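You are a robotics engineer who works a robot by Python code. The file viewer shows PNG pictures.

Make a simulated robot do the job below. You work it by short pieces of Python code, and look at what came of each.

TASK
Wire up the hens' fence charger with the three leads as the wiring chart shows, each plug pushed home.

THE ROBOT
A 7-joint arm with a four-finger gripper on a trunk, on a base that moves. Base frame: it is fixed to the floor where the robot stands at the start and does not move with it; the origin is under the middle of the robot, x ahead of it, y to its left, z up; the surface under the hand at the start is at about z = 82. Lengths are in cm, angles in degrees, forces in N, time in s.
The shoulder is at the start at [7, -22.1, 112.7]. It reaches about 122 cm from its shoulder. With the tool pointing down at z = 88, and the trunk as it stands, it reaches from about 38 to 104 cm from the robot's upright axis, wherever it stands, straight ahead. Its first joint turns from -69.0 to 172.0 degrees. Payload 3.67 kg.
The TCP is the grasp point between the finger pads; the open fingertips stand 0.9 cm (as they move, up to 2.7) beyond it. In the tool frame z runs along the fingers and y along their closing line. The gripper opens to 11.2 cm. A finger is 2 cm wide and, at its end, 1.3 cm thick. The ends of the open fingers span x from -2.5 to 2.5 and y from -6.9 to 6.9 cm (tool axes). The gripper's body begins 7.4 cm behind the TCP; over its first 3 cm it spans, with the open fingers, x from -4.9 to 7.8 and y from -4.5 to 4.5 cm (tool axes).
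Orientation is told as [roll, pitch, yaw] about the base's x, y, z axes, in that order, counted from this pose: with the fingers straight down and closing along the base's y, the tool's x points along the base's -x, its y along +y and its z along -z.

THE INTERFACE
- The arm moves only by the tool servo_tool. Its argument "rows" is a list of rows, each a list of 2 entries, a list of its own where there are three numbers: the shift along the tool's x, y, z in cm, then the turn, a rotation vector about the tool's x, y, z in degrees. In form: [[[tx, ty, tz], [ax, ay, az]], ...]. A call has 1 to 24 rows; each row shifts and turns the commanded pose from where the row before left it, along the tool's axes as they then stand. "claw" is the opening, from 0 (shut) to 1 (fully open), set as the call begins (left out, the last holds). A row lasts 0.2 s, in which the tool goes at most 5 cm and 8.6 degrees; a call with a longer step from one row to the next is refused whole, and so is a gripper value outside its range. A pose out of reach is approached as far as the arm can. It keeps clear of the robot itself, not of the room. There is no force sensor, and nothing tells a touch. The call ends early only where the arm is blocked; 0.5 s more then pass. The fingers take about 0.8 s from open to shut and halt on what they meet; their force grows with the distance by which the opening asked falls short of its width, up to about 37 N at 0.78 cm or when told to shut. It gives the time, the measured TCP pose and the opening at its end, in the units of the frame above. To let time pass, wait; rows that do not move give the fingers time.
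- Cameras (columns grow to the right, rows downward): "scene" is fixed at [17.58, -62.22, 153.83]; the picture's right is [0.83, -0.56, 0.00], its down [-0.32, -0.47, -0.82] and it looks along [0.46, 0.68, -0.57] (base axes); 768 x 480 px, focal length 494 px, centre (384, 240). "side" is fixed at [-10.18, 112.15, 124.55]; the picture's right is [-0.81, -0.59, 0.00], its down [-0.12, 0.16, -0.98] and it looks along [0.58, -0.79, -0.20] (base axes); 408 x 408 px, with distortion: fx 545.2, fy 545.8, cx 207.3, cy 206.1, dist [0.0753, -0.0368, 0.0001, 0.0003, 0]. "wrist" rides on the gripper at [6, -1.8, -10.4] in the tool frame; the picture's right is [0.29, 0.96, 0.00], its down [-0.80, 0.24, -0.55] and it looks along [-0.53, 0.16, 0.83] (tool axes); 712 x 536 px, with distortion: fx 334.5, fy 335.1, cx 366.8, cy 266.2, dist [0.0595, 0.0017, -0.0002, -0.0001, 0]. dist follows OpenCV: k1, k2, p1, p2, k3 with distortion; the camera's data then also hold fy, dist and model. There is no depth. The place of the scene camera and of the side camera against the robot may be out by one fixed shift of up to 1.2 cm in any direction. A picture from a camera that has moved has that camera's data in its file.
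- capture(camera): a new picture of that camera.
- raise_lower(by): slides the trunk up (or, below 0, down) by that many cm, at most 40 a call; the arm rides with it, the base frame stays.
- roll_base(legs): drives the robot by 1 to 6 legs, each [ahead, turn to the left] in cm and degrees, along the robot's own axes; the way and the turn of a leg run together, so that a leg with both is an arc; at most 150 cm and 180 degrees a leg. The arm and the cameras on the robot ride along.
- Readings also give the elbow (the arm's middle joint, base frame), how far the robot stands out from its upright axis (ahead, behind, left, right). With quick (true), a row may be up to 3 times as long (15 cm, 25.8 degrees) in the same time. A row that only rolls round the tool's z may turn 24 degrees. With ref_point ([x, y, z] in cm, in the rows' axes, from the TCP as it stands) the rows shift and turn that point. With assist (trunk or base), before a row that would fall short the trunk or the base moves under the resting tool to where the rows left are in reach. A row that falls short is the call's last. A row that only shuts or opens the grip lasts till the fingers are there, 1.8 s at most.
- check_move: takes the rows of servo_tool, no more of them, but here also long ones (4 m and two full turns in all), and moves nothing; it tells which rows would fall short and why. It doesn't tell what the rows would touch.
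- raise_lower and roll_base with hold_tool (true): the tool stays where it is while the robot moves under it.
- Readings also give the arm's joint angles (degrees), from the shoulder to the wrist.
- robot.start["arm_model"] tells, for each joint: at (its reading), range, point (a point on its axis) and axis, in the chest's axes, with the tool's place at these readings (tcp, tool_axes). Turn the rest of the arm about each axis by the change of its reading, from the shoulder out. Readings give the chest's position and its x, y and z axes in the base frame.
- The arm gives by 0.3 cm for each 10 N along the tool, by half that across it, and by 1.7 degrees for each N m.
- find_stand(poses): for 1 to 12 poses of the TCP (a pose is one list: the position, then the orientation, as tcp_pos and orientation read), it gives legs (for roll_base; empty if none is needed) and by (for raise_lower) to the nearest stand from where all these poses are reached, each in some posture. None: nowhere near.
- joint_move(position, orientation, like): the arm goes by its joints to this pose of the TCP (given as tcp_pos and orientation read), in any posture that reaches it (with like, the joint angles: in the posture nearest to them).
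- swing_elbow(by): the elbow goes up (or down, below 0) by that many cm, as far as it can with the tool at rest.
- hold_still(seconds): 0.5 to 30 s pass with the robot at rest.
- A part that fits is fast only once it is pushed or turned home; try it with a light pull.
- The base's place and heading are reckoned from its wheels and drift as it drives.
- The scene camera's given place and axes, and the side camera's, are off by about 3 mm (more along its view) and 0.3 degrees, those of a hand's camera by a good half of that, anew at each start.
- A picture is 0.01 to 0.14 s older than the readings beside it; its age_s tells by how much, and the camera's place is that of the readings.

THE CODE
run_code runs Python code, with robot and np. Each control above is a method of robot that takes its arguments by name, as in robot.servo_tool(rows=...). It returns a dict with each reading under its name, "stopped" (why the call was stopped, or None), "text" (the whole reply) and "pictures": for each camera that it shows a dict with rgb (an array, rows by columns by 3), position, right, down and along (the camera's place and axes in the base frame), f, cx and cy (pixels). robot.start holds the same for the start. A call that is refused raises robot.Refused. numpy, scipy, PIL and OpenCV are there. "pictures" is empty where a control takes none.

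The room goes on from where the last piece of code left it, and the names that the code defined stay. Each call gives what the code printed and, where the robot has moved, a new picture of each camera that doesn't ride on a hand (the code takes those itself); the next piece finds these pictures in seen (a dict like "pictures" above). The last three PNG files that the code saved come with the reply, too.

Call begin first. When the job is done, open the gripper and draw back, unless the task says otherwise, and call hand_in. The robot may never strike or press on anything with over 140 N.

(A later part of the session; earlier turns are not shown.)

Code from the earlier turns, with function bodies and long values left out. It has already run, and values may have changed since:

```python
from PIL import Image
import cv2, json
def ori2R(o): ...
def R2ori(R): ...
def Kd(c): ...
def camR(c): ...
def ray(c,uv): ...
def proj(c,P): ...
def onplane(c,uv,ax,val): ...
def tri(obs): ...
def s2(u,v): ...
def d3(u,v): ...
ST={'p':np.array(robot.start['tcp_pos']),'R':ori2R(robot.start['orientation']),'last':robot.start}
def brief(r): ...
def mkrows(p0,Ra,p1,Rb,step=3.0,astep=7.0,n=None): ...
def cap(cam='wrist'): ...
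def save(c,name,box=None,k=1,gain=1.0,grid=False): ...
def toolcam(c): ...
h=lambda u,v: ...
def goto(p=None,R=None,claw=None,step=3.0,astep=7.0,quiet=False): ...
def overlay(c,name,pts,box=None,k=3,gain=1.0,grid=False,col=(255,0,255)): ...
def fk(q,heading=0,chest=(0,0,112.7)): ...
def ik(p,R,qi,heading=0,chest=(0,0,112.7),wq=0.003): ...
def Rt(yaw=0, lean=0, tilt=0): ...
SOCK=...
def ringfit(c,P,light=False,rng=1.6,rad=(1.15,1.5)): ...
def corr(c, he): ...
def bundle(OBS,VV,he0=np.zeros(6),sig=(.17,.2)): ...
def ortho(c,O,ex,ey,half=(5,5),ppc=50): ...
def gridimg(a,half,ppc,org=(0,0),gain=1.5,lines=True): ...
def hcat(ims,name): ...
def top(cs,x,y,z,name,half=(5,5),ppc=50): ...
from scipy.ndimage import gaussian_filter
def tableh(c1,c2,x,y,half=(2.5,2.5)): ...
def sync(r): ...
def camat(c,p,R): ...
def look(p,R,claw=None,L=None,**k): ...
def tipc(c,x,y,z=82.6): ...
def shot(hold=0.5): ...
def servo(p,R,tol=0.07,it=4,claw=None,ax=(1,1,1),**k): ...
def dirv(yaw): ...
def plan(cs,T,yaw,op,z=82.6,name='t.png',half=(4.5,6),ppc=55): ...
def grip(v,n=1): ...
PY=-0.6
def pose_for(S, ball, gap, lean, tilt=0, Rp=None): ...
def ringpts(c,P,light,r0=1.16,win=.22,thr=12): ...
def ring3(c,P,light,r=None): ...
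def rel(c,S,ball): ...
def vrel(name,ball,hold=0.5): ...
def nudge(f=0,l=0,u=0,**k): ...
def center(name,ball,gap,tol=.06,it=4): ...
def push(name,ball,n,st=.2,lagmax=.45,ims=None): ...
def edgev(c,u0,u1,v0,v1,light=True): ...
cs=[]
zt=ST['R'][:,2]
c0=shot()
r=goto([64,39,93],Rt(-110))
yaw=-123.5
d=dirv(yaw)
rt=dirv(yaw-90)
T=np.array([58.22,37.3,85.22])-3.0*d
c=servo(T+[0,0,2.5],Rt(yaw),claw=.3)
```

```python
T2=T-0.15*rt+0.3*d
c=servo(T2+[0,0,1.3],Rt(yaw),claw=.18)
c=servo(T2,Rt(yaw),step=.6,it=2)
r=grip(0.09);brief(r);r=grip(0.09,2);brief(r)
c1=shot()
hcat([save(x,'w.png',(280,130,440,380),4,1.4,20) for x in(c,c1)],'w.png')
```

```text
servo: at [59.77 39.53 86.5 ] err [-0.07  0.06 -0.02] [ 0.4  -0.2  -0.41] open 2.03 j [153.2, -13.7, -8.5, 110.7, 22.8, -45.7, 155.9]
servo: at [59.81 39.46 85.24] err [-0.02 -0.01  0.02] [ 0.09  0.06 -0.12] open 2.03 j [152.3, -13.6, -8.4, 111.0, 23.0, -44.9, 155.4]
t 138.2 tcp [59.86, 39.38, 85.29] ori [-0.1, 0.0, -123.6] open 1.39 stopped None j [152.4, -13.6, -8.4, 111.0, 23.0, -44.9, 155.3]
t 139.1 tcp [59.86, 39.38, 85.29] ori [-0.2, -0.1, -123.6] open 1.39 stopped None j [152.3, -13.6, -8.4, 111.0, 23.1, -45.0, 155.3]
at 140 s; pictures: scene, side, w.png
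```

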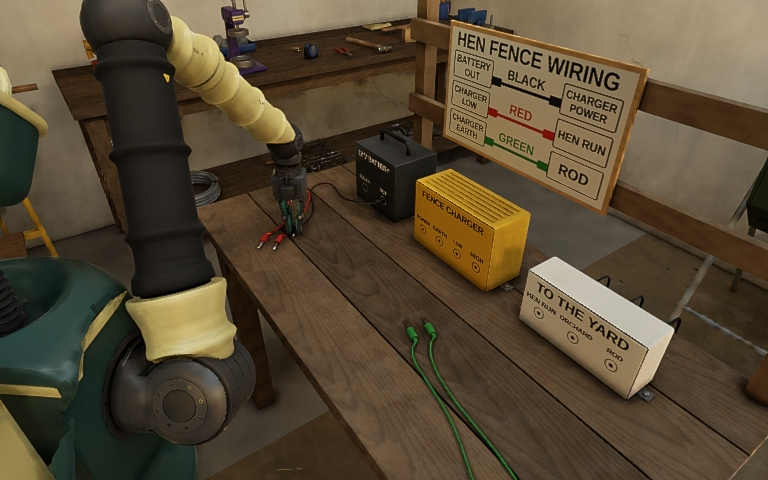

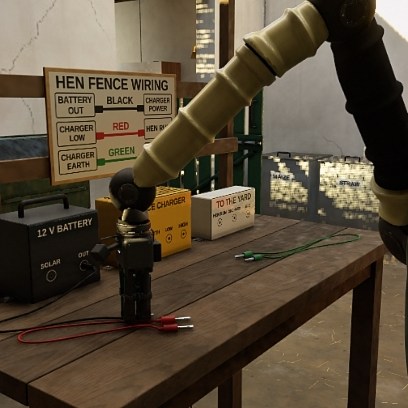

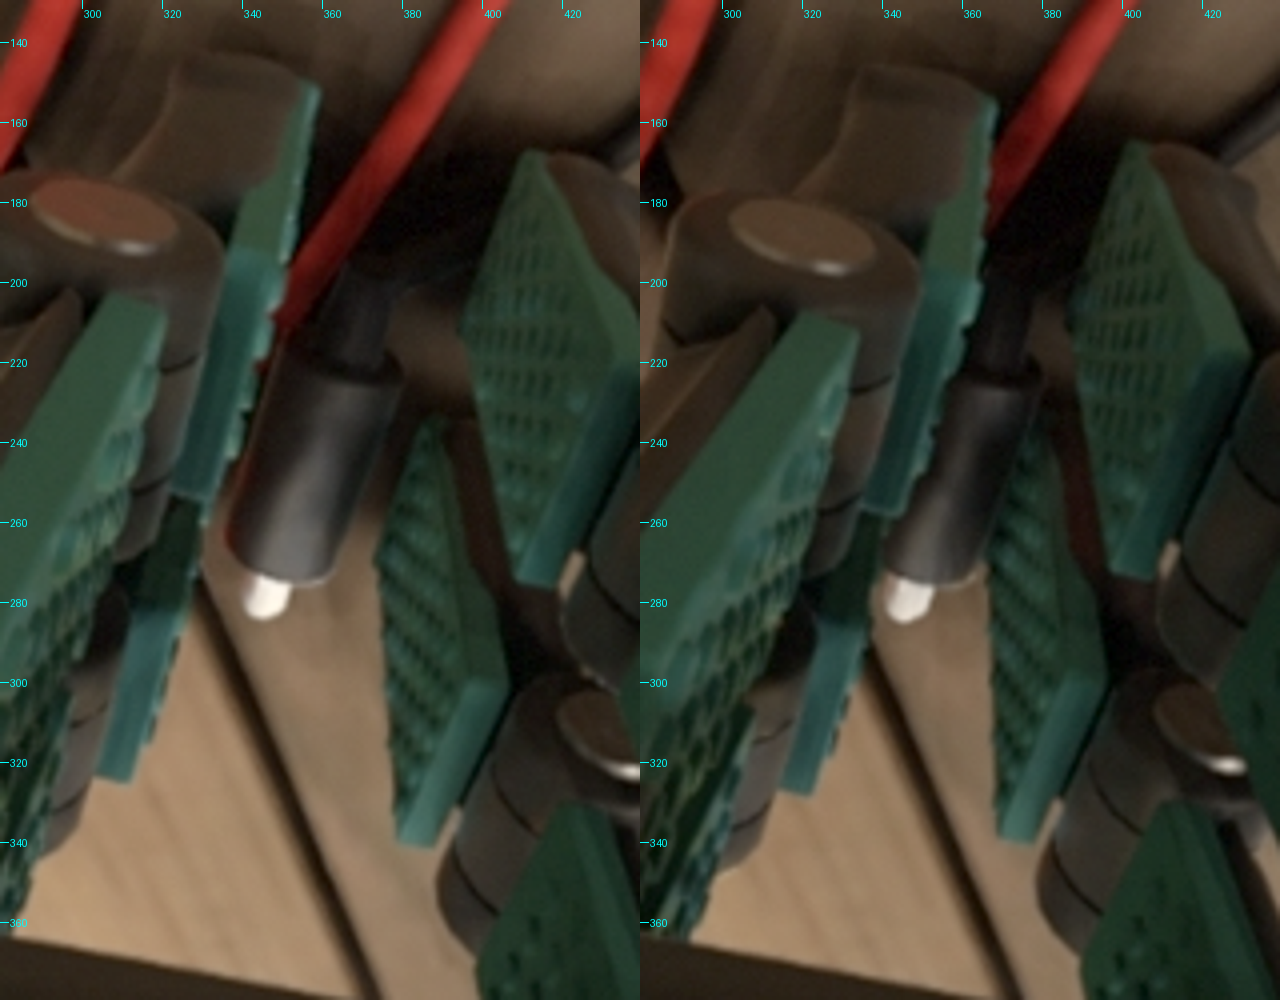

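```python
r=goto(ST['p']+[0,0,.25]-1.5*rt,step=.7,quiet=True)
ca=shot()
yaw=-100;d=dirv(yaw);rt=dirv(yaw-90)
c=servo([65,32,85.3],Rt(yaw),step=1.2,astep=4)
hcat([save(x,'w.png',(230,20,480,380),3,1.4,20) for x in(ca,c)],'w.png')
plan([c],c['tp'],yaw,2.6,z=82.7)
```

```text
servo: at [65.06 31.95 85.26] err [ 0.06 -0.05 -0.04] [-0.13 -0.25  0.19] open 1.39 j [154.0, -3.0, -10.1, 113.8, 10.3, -41.2, 134.0]
at 145 s; pictures: scene, side, w.png, t.png
```

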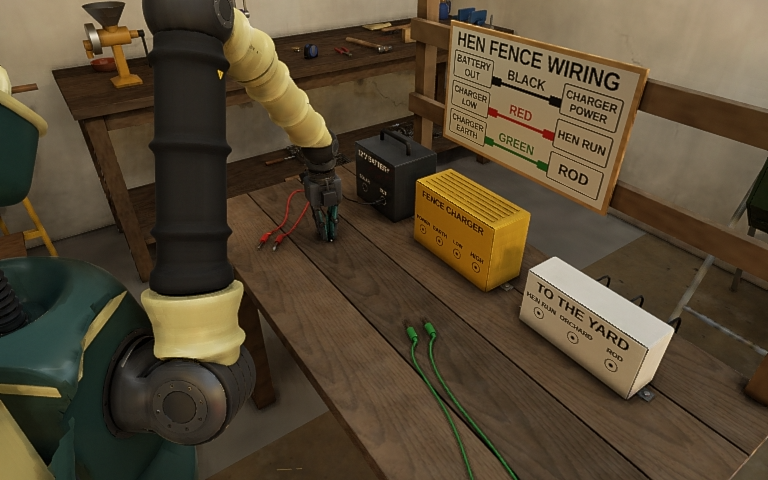

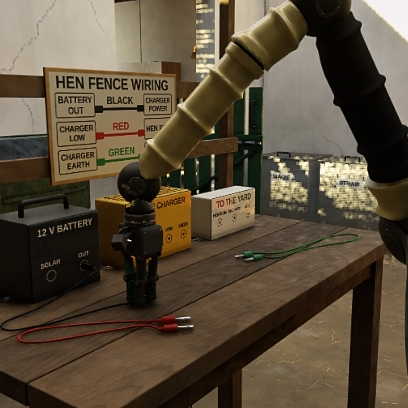

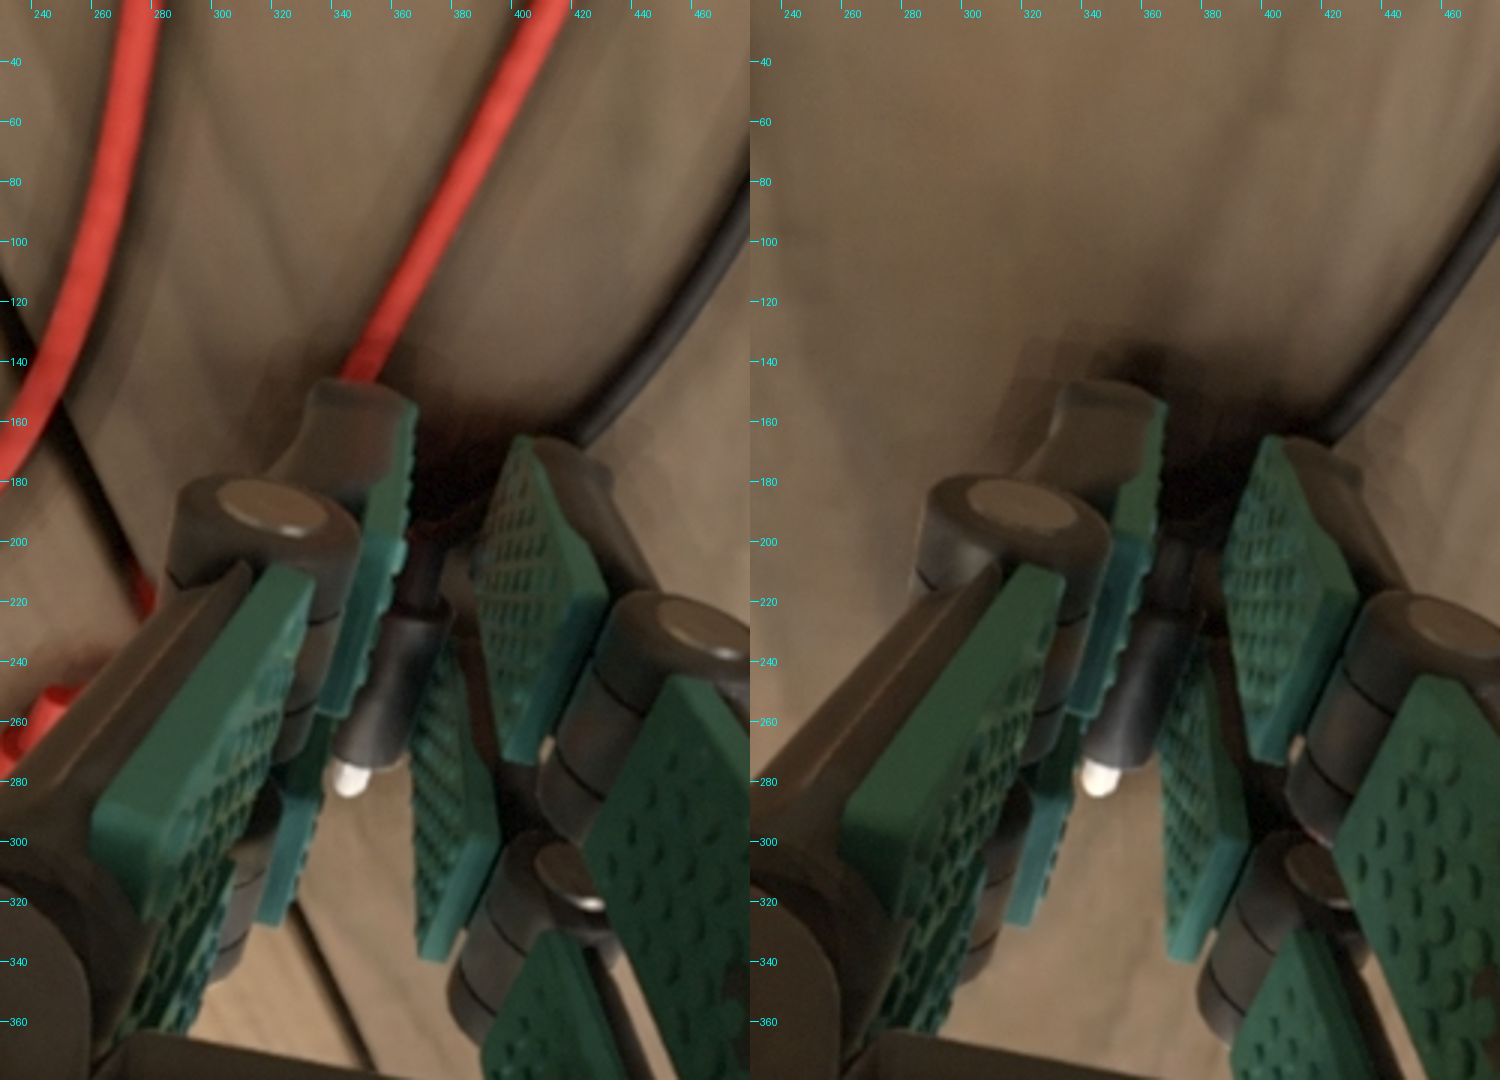

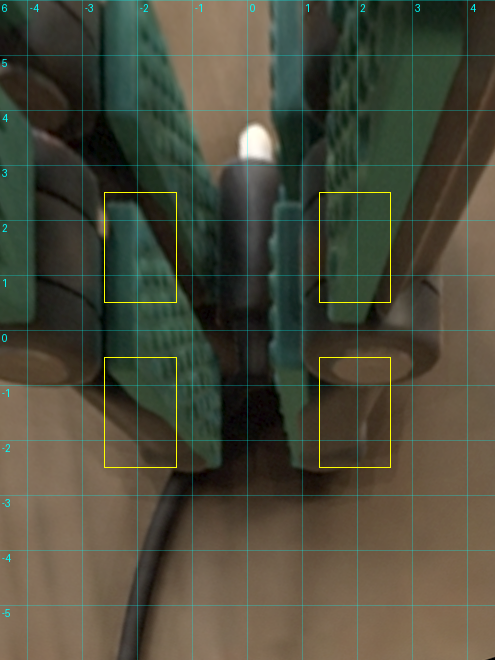

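```python
r=goto(ST['p']+[0,0,-.05],quiet=True)
r=grip(0.2);r=grip(0.42)
c=shot(1.5)
plan([c],c['tp'],yaw,4.0,z=82.68)
print(c['tp'])
```

```text
[65.03 31.95 85.13]
at 148 s; pictures: scene, side, t.png
```

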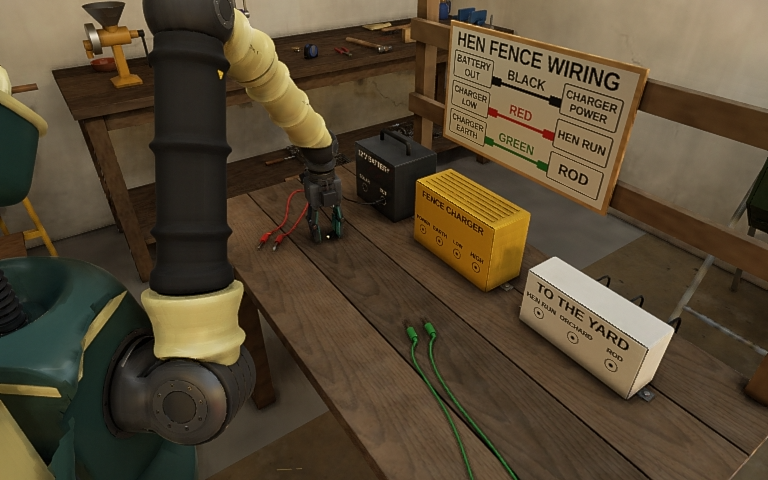

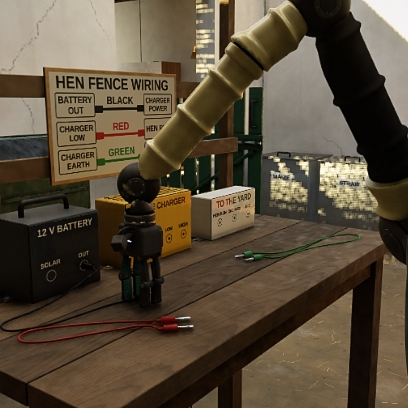

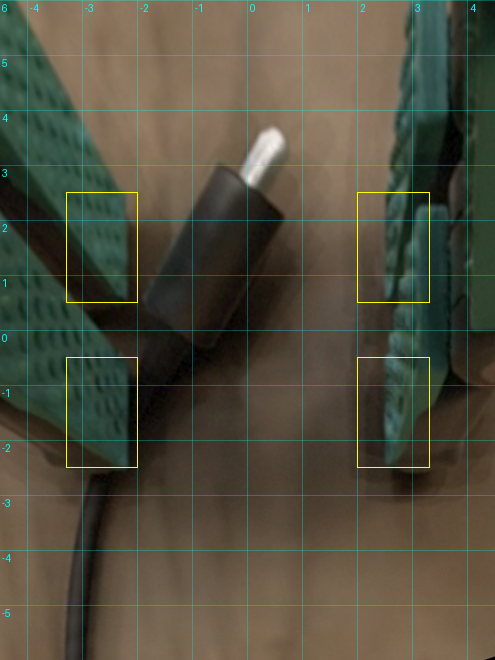

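```python
r=goto(ST['p']+[0,0,3],step=1,quiet=True)
r=grip(0.6)
ca=shot(1.0)
cb=look([66,35,90],Rt(-115))
top([ca,cb],65,31,82.68,'t.png',half=(6,6))
save(cb,'w.png',(200,100,550,380),3,1.4)
```

```text
t 151.4 tcp [65.87, 34.85, 90.06] ori [0.1, -0.2, -114.9] open 6.67 stopped None j [154.5, -7.5, -12.5, 108.2, 15.7, -49.1, 146.0]
  err [-0.13 -0.15  0.06] [-0.22 -0.01  0.1 ] ["joints allow a turn about the tool's z of: [30.0, -360.0]"]
at 152 s; pictures: scene, side, t.png, w.png
```

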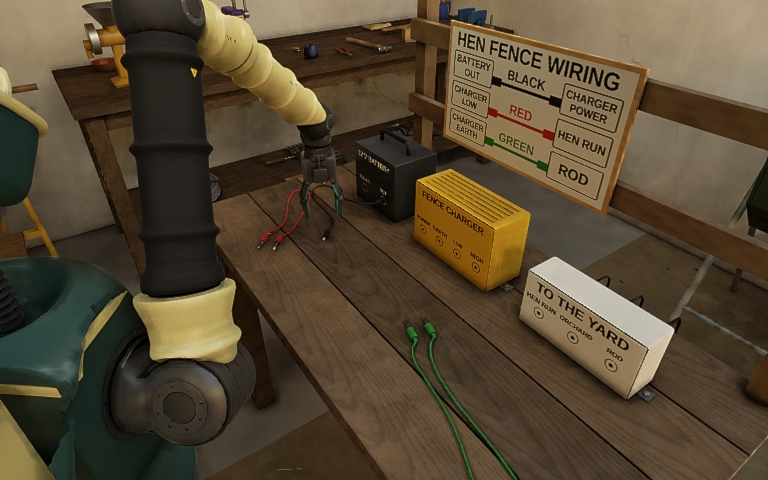

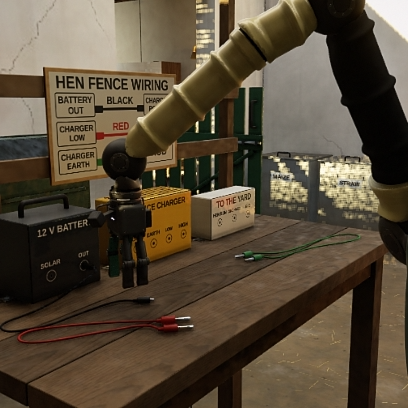

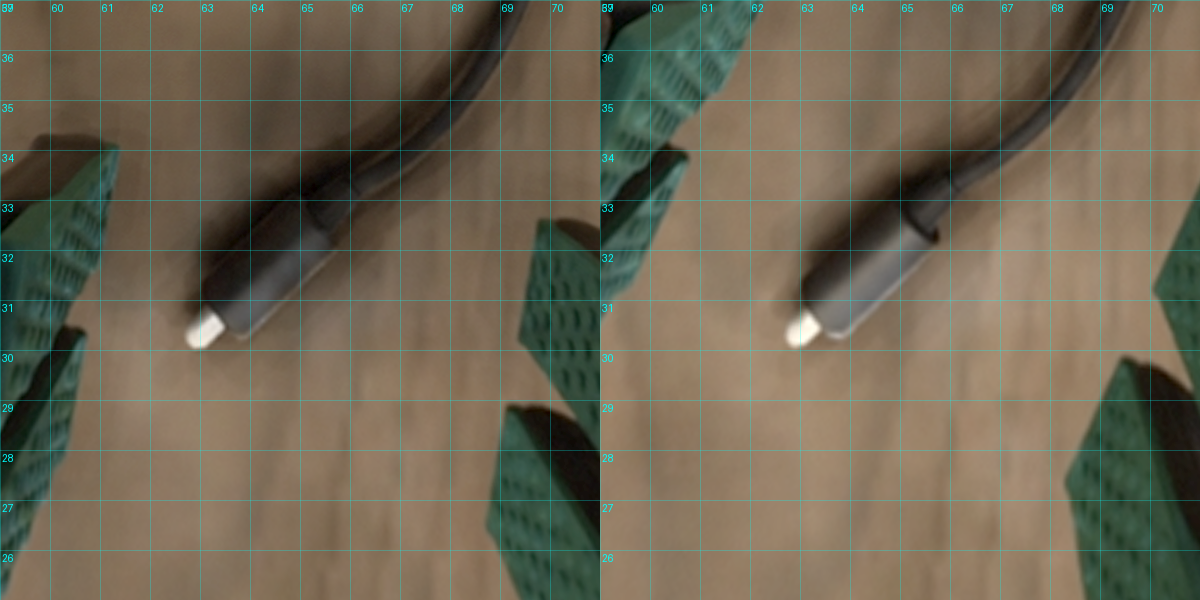

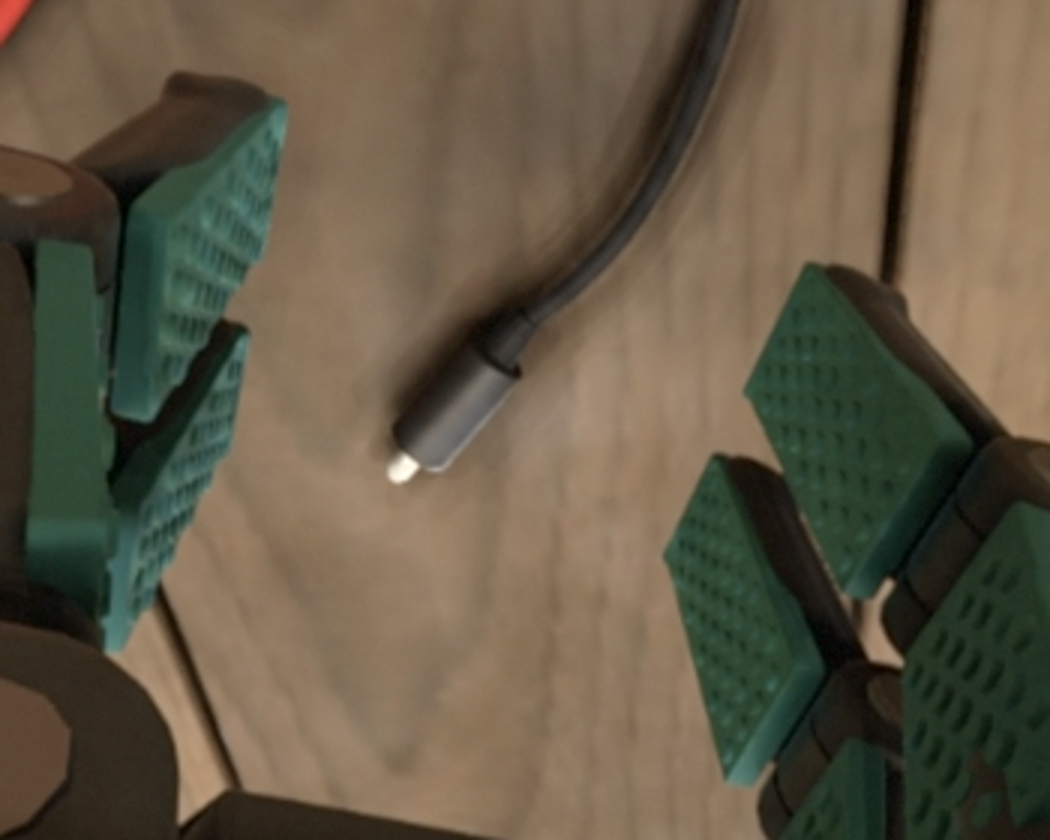

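```python
yaw=-135.5;d=dirv(yaw);rt=dirv(yaw-90)
T=np.array([62.82,30.12,84.8])-4.5*d
c=servo(T+[0,0,2.5],Rt(yaw),claw=.33)
plan([cb,c],T,yaw,3.0,z=82.68)
```

```text
servo: at [66.12 33.29 87.28] err [ 0.09  0.02 -0.02] [ 0.35 -0.19  0.4 ] open 3.67 j [152.5, -10.7, -16.5, 111.0, 23.6, -46.7, 158.0]
at 155 s; pictures: scene, side, t.png
```

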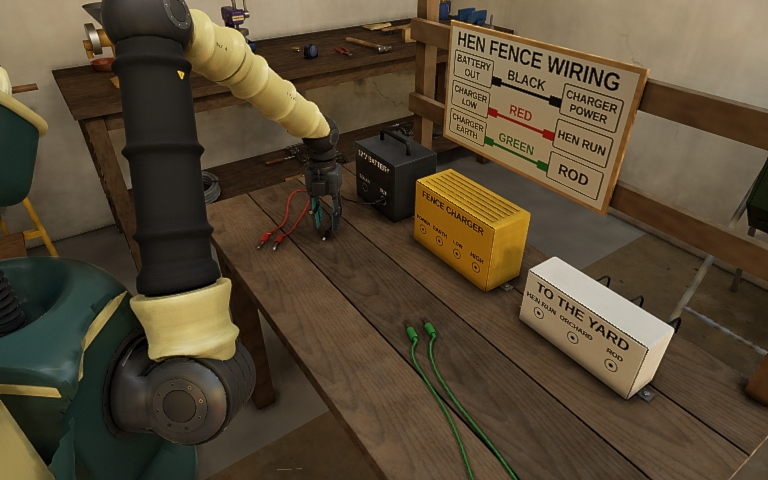

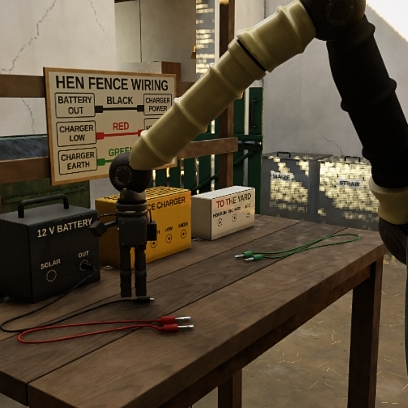

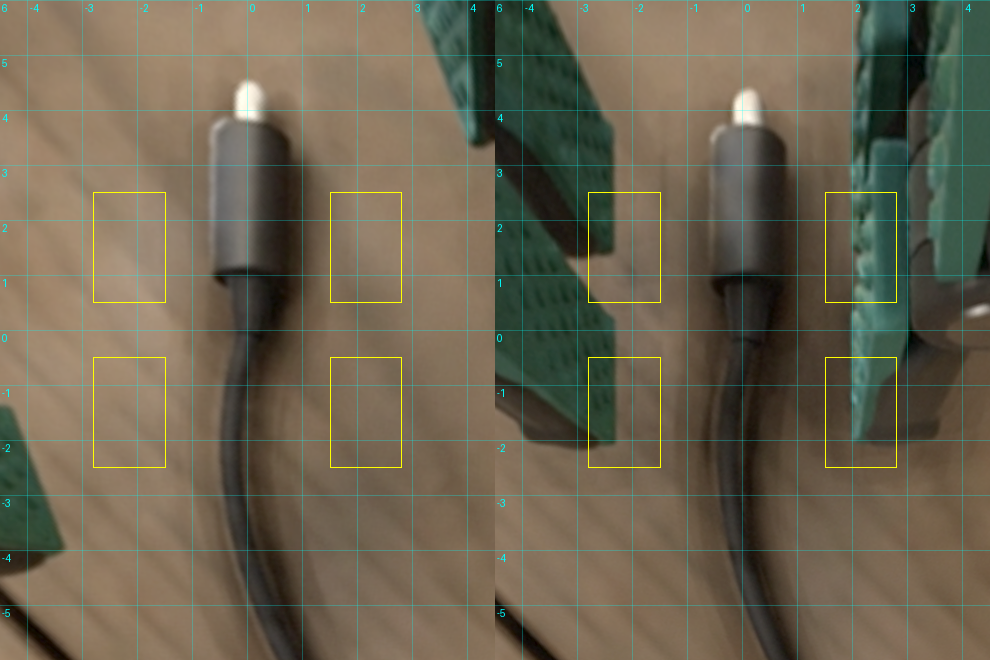

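```python
c=servo(T+0.05*rt,Rt(yaw),step=1,claw=.25)
r=grip(0.15);r=grip(0.0);brief(r)
ca=shot(0.5);print(ca['tp'])
r=goto(ST['p']+[0,0,3],step=1)
cb=shot(0.5)
hcat([save(x,'w.png',(280,130,440,380),4,1.4,20) for x in(ca,cb)],'w.png')
```

```text
servo: at [66.   33.3  84.83] err [ 0.01 -0.01  0.03] [ 0.34 -0.18 -0.01] open 2.79 j [150.7, -10.1, -15.9, 111.8, 24.2, -43.9, 158.2]
t 158.0 tcp [65.98, 33.33, 84.71] ori [-0.1, 0.2, -135.6] open 1.41 stopped None j [150.5, -10.2, -16.0, 111.6, 24.1, -44.2, 158.3]
[66.03 33.27 84.65]
t 159.6 tcp [65.86, 33.45, 87.67] ori [-0.1, 0.2, -135.6] open 1.41 stopped None j [152.6, -11.1, -16.6, 110.8, 23.7, -47.5, 158.7]
  err [-0.13  0.14 -0.13] [ 0.21 -0.07 -0.1 ] ["joints allow a turn about the tool's z of: [10.0, -360.0]"]
at 160 s; pictures: scene, side, w.png
```

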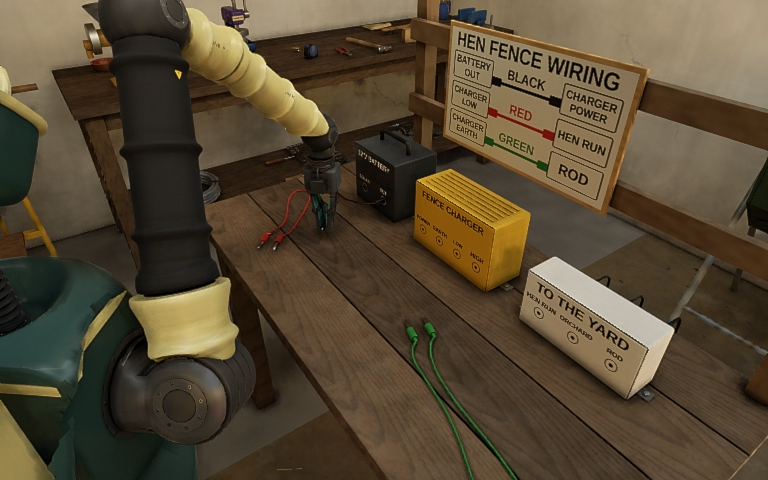

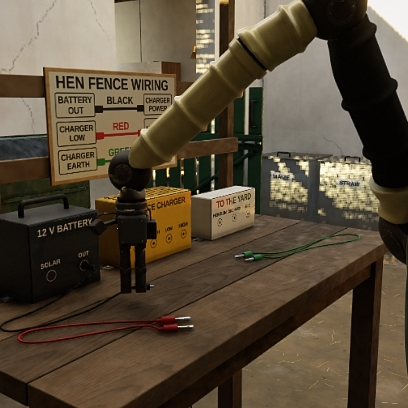

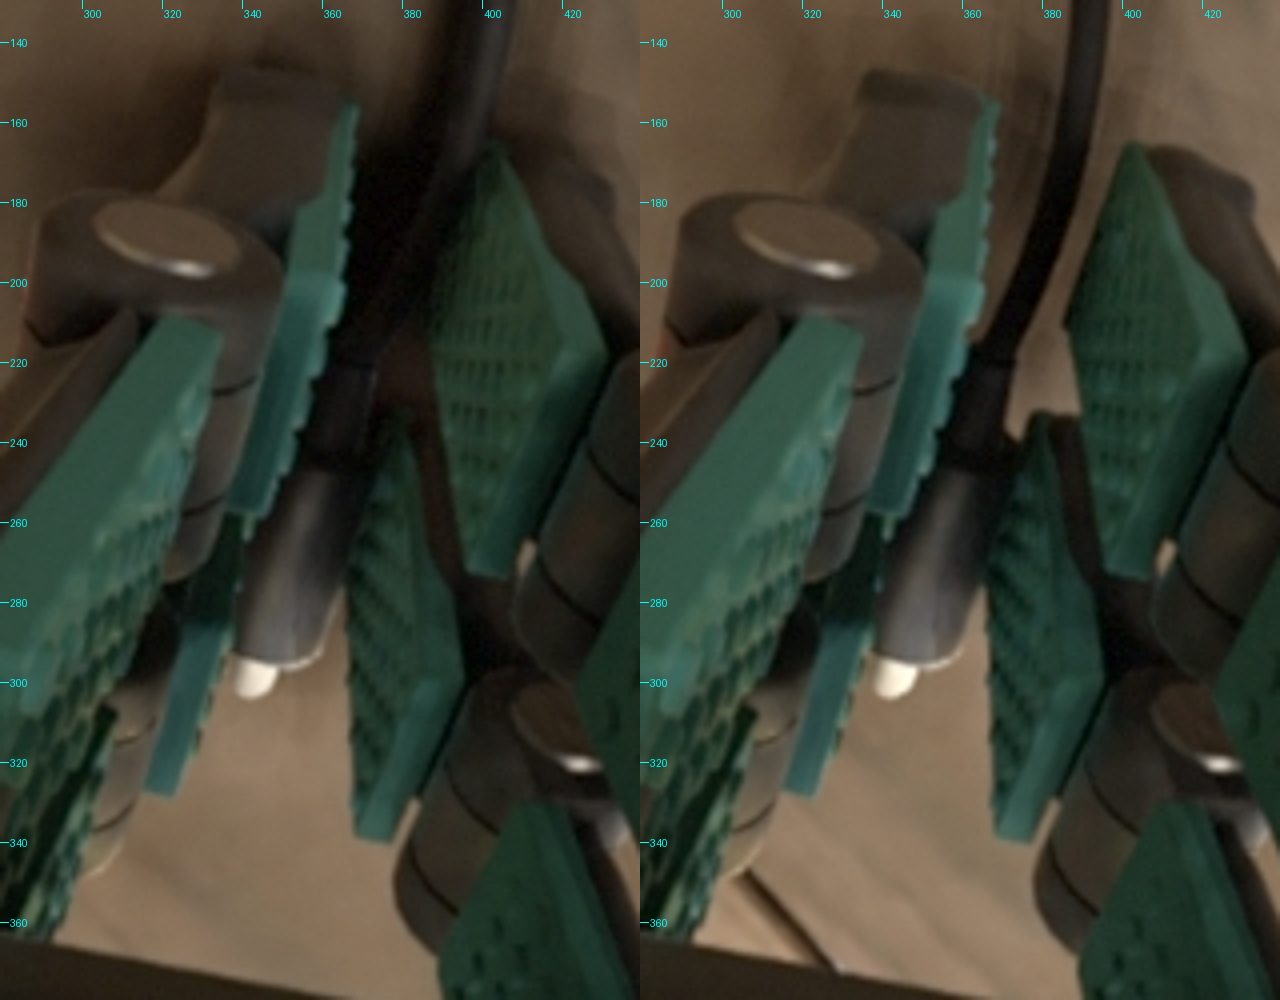

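```python
tc=toolcam(cb)
tipT=onplane(tc,(343,298.2),2,2.02);print('ball centre in tool',tipT)
r=goto(ST['p']+[0,0,3],step=2,quiet=True)
r=goto([67,24,92],Rt(-80),step=1.5,astep=6)
r=goto([71,18,91],Rt(-15,15),step=1.5,astep=6)
SOCK['POWER']=np.array([82.43,14.33,86.93])
pp,R=pose_for(SOCK['POWER'],tipT,2.2,41)
c=servo(pp,R,step=1.5,astep=5,it=2)
c,e=vrel('POWER',tipT)
overlay(c,'w.png',[c['S'],c['tp']+c['tR']@tipT],(260,200,420,380),6,1.3,20)
```

```text
ball centre in tool [-4.11 -0.1   2.02]
t 163.4 tcp [67.07, 23.95, 91.92] ori [0.1, 0.1, -79.8] open 1.33 stopped None j [163.5, 4.9, -12.9, 116.5, -1.2, -46.2, 116.8]
  err [ 0.07 -0.05 -0.08] [ 0.12 -0.08  0.2 ] ["joints allow a turn about the tool's z of: [80.0, -340.0]"]
t 166.3 tcp [71.01, 17.9, 91.06] ori [-15.0, -0.2, -15.2] open 1.33 stopped None j [161.4, 19.6, -6.4, 111.1, -28.4, -63.5, 70.6]
  err [ 0.01 -0.1   0.06] [-0.05 -0.19 -0.2 ] ["joints allow a turn about the tool's z of: [140.0, -270.0]"]
servo: at [76.09 15.8  88.45] err [-0.05  0.01  0.06] [ 0.08 -0.1   0.03] open 1.33 j [148.4, 12.9, -7.4, 103.0, -38.7, -77.1, 59.5]
  rel [-2.12  0.01 -0.12] S [82.3  14.33 87.11] 46 0.003 tcp-cmd [-0.01  0.07 -0.04] open 1.33
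at 170 s; pictures: scene, side, w.png
```

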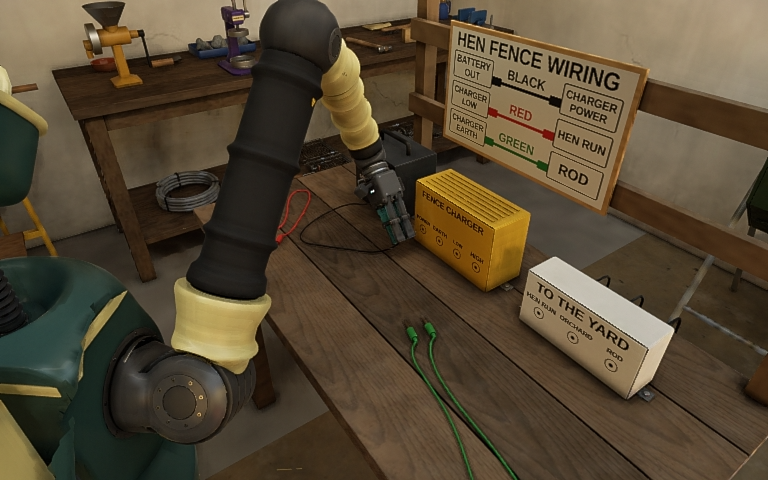

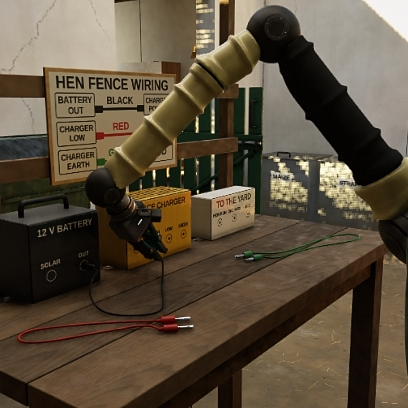

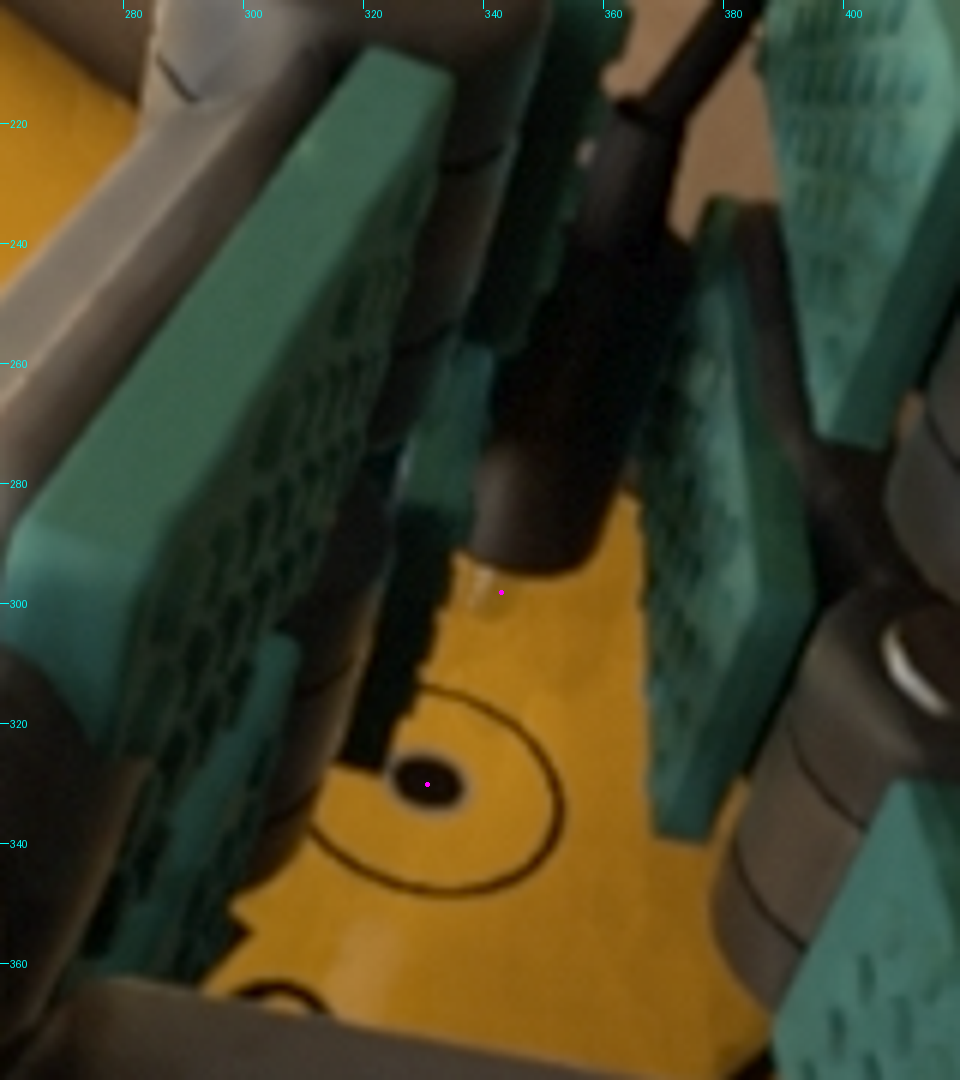

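```python
tipT=onplane(tc,(342.2,297.9),2,2.02);print(tipT)
SOCK['POWER']=np.array([82.35,14.33,87.05])
c,e=center('POWER',tipT,0.55,it=5)
if np.abs(e[1:]).max()<.1:
    cs=push('POWER',tipT,8,lagmax=.6)
    hcat([save(x,'w.png',(305,210,385,350),4,1.4,20) for x in (c,cs[2],cs[-2],cs[-1])],'w.png')
```

```text
[-4.1  -0.14  2.02]
  rel [-2.12 -0.02 -0.09] S [82.3  14.33 87.11] 46 0.003 tcp-cmd [-0.01  0.07 -0.04] open 1.33
  rel [-0.59  0.06  0.07] S [82.36 14.33 86.95] 32 0.003 tcp-cmd [ 0.02  0.14 -0.12] open 1.33
  rel [-0.54 -0.06 -0.04] S [82.39 14.28 87.07] 34 0.003 tcp-cmd [ 0.05  0.02 -0.05] open 1.33
  rel [-0.34 -0.06 -0.15] S [82.43 14.34 87.06] 31 0.003 tcp-cmd [ 0.09  0.09 -0.16] open 1.33
cmd 0.20 moved 0.24 lag -0.04 [78.   15.76 88.35] [-40.9, -0.1, -0.6]
  rel [-0.26 -0.   -0.02] S [82.42 14.3  87.03] 27 0.003 tcp-cmd [-0.03  0.1  -0.07] open 1.33
cmd 0.40 moved 0.32 lag 0.08 [78.08 15.77 88.44] [-40.9, -0.1, -0.5]
  rel [ 0.07 -0.09 -0.18] S [82.3  14.42 87.21] 20 0.002 tcp-cmd [-0.02  0.13 -0.04] open 1.33
cmd 0.60 moved 0.52 lag 0.08 [78.28 15.79 88.46] [-40.9, -0.1, -0.5]
  rel [ 0.14 -0.07 -0.15] S [82.27 14.34 87.14] 16 0.006 tcp-cmd [-0.18  0.08 -0.08] open 1.33
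cmd 0.80 moved 0.57 lag 0.23 [78.33 15.74 88.43] [-40.9, 0.0, -0.6]
  rel [0.05 0.02 0.01] S [82.44 14.3  86.96] 18 0.004 tcp-cmd [-0.3   0.13 -0.1 ] open 1.33
cmd 1.00 moved 0.65 lag 0.35 [78.41 15.79 88.41] [-40.9, 0.0, -0.6]
  rel [0.02 0.09 0.15] S [82.52 14.14 86.81] 16 0.004 tcp-cmd [-0.44  0.05 -0.1 ] open 1.33
cmd 1.20 moved 0.71 lag 0.49 [78.47 15.71 88.4 ] [-40.9, 0.2, -0.8]
  rel [ 0.74 -0.19 -0.33] S [82.17 14.51 87.33] 14 0.005 tcp-cmd [-0.27  0.14 -0.05] open 1.33
cmd 1.40 moved 1.08 lag 0.32 [78.84 15.8  88.46] [-40.9, 0.2, -0.8]
cmd 1.60 moved 1.20 lag 0.40 [78.96 15.79 88.53] [-40.9, 0.3, -0.8]
at 177 s; pictures: scene, side, w.png
```

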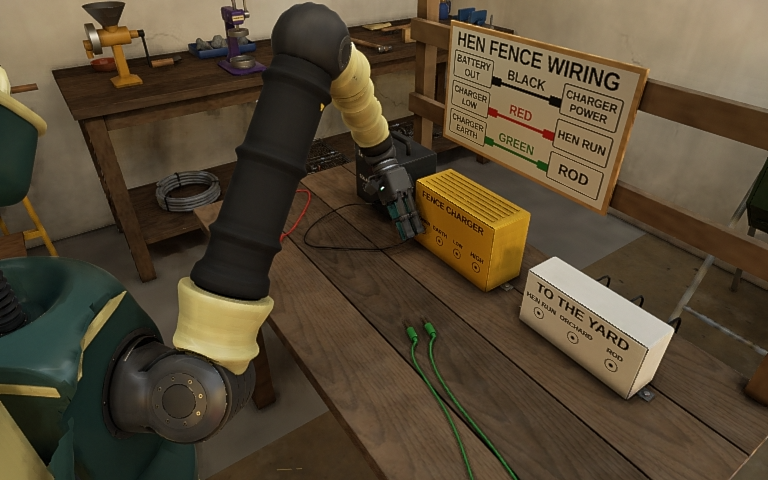

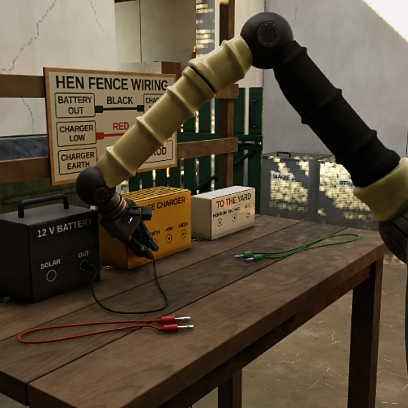

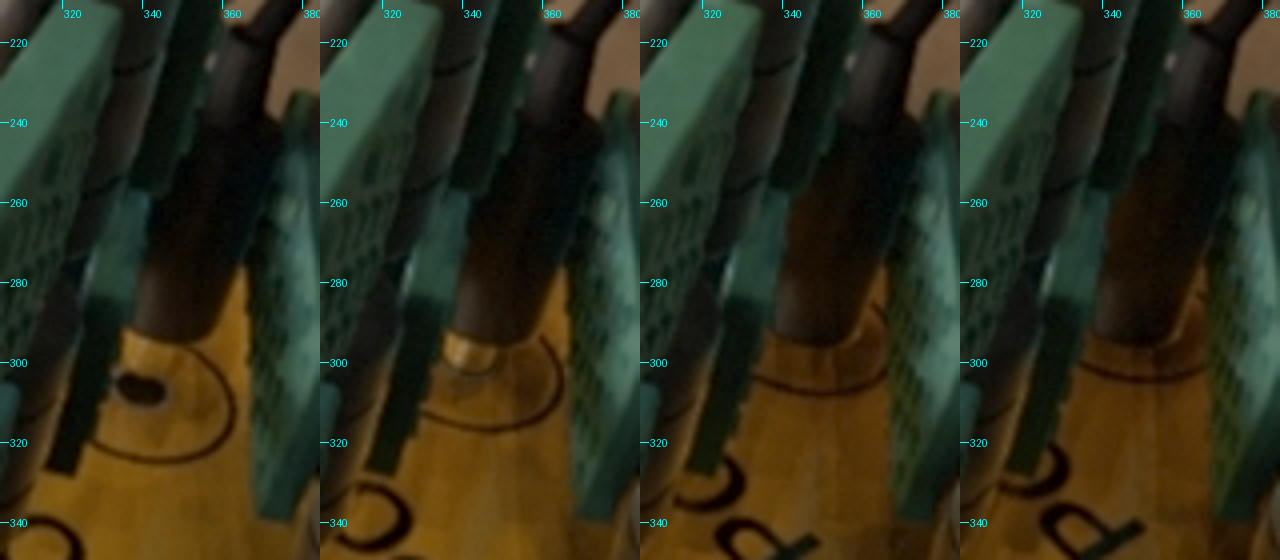

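```python
cs=[]
for f in (.15,.12,.1,.08):
    nudge(f);c=shot(0.5);cs.append(c);print(f,round(edgev(c,347,355,299,312,False),2),c['tp']-ST['p'],c['tp'])
    if (ST['p']-c['tp'])[0]>.66: break
lag=(ST['p']-c['tp'])[0]
for f in (-lag,-.25,.25):
    nudge(f);c=shot(0.5);cs.append(c);print(round(f,2),round(edgev(c,347,355,299,312,False),2),c['tp']-ST['p'],c['tp'])
hcat([save(x,'w.png',(305,210,385,350),4,1.6,20) for x in cs[-4:]],'w.png')
```

```text
0.15 302.51 [-0.51  0.08  0.01] [78.95 15.74 88.51]
0.12 302.99 [-0.54  0.1  -0.03] [79.04 15.76 88.48]
0.1 303.0 [-0.69  0.08  0.03] [78.99 15.74 88.54]
-0.69 302.74 [-0.07  0.13 -0.07] [78.92 15.79 88.44]
-0.25 304.5 [ 0.13  0.06 -0.1 ] [78.87 15.72 88.41]
0.25 303.83 [-0.07  0.03 -0.07] [78.92 15.69 88.43]
at 183 s; pictures: scene, side, w.png
```

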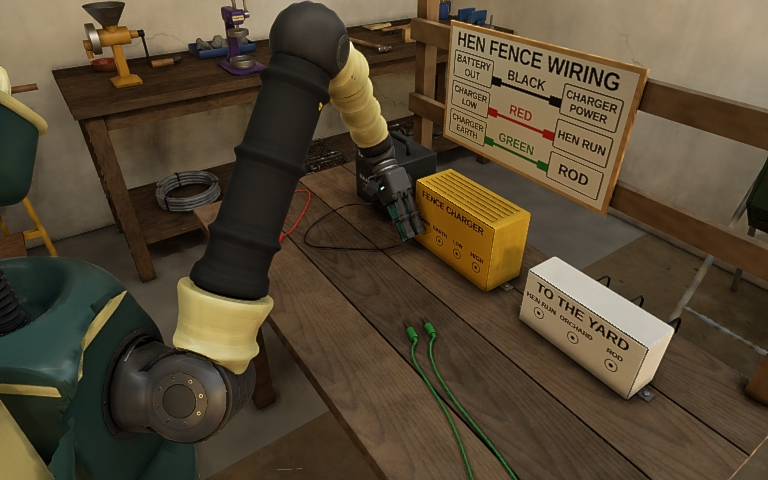

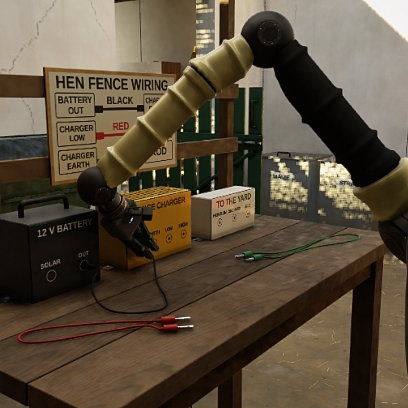

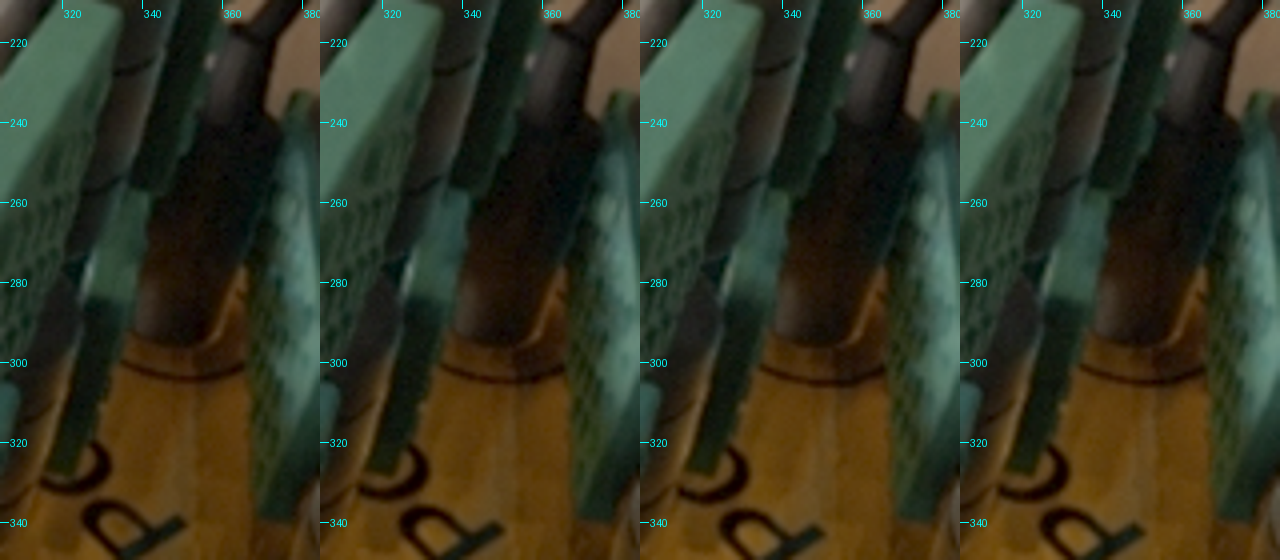

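```python
def shift(a,b,box):
    x0,y0,x1,y1=box
    f=lambda c:gaussian_filter(np.log(c['rgb'].astype(np.float32).mean(2)+8),.8)
    A=f(a)[y0:y1,x0:x1];B=f(b)[y0-12:y1+12,x0-12:x1+12]
    m=cv2.matchTemplate(B,A,cv2.TM_CCOEFF_NORMED);j,i=np.unravel_index(m.argmax(),m.shape)
    if not(0<j<24 and 0<i<24): return np.array([i-12.,j-12.]),m.max()
    q=lambda l,c_,r_:.5*(l-r_)/(l-2*c_+r_)
    return np.array([i-12+q(*m[j,i-1:i+2]),j-12+q(*m[j-1:j+2,i])]),round(float(m.max()),2)
ref=cs[2]
print([shift(ref,x,(332,320,360,345)) for x in cs])
for f in (.4,.2,.12):
    nudge(f);c=shot(0.5);print(f,shift(ref,c,(332,320,360,345)),c['tp']-ST['p'])
nudge(-.5);c=shot(0.5);print(shift(ref,c,(332,320,360,345)),c['tp']-ST['p'])
r=grip(0.27);brief(r)
ca=shot()
zt=ST['R'][:,2]
r=goto(ST['p']-1.0*zt-0.6*dirv(PY),step=.6,quiet=True)
r=goto(ST['p']-0.5*zt-1.6*dirv(PY),step=.8,quiet=True)
c0=shot()
hcat([save(x,'w.png',(290,200,410,360),5,1.5,20) for x in (ca,c0)],'w.png')
```

```text
[(array([-0.18,  0.57]), 0.97), (array([-0.1 ,  0.35]), 0.98), (array([ 0.01, -0.  ]), 1.0), (array([-0.65,  1.44]), 0.95), (array([-0.58,  2.22]), 0.95), (array([-0.51,  1.87]), 0.96)]
0.4 (array([-0.14,  0.94]), 0.98) [-0.46  0.1  -0.01]
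0.2 (array([0.09, 0.41]), 0.98) [-0.63  0.04 -0.02]
0.12 (array([-0.07,  0.09]), 0.99) [-0.71  0.16  0.04]
(array([-0.22,  0.92]), 0.98) [-0.21  0.05  0.  ]
t 187.3 tcp [79.21, 15.61, 88.41] ori [-41.1, -0.2, -0.8] open 3.05 stopped None j [146.5, 14.0, -8.4, 99.1, -39.4, -78.0, 57.4]
at 190 s; pictures: scene, side, w.png
```

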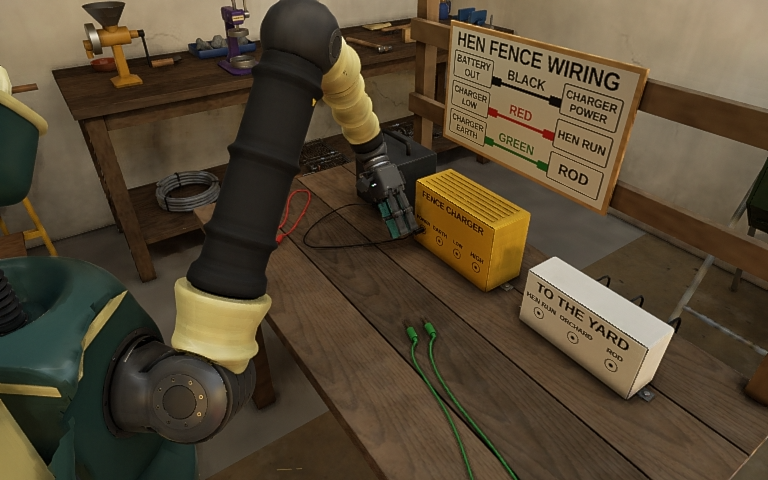

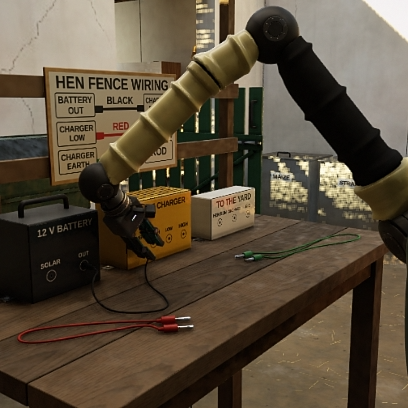

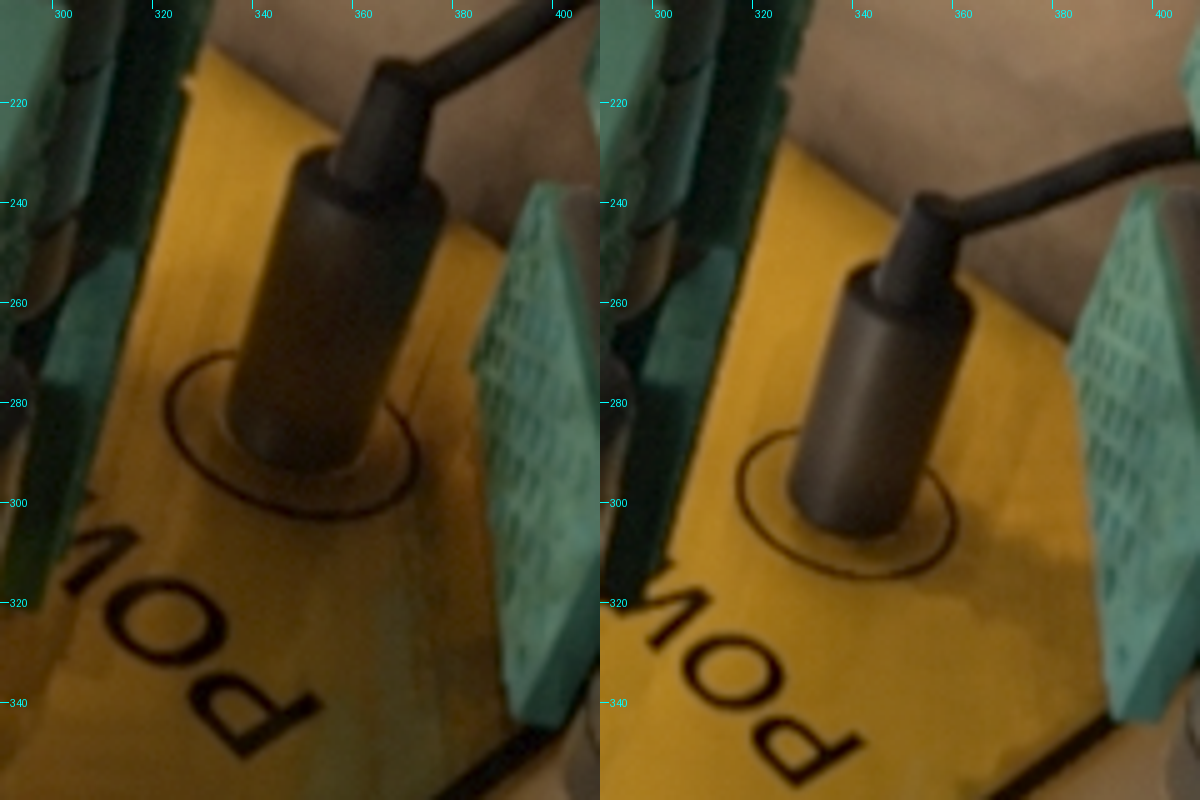

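```python
def seat(c,name,rb,Lb,k=8,half=(45,60),gain=1.5,gaps=(0,)):
    o=ring3(c,SOCK[name],name in('OUT','SOLAR'),1.15);print(name,o)
    S=o[0];n=dirv(PY);ey=dirv(PY+90);th=np.linspace(0,2*np.pi,28,endpoint=False)
    circ=lambda x,r:[S-x*n+r*(np.cos(t)*ey+np.sin(t)*np.array([0,0,1])) for t in th]
    uv=proj(c,S-1.3*n);box=(uv[0]-half[0],uv[1]-half[1],uv[0]+half[0],uv[1]+half[1])
    pts=circ(0,1.15)
    for g in gaps: pts+=circ(g,rb)+circ(g+Lb,rb)
    overlay(c,'tmp.png',pts,box,k,gain,col=(0,255,255));return Image.open('tmp.png').copy()
hcat([seat(x,'POWER',.675,2.7) for x in (ca,c0)],'w.png')
```

```text
POWER (array([82.36, 14.33, 87.16]), 1.15, 28, np.float64(0.0038470107953867405))
POWER (array([82.37, 14.38, 87.02]), 1.15, 45, np.float64(0.0036558533496469092))
at 190 s; pictures: tmp.png, w.png
```

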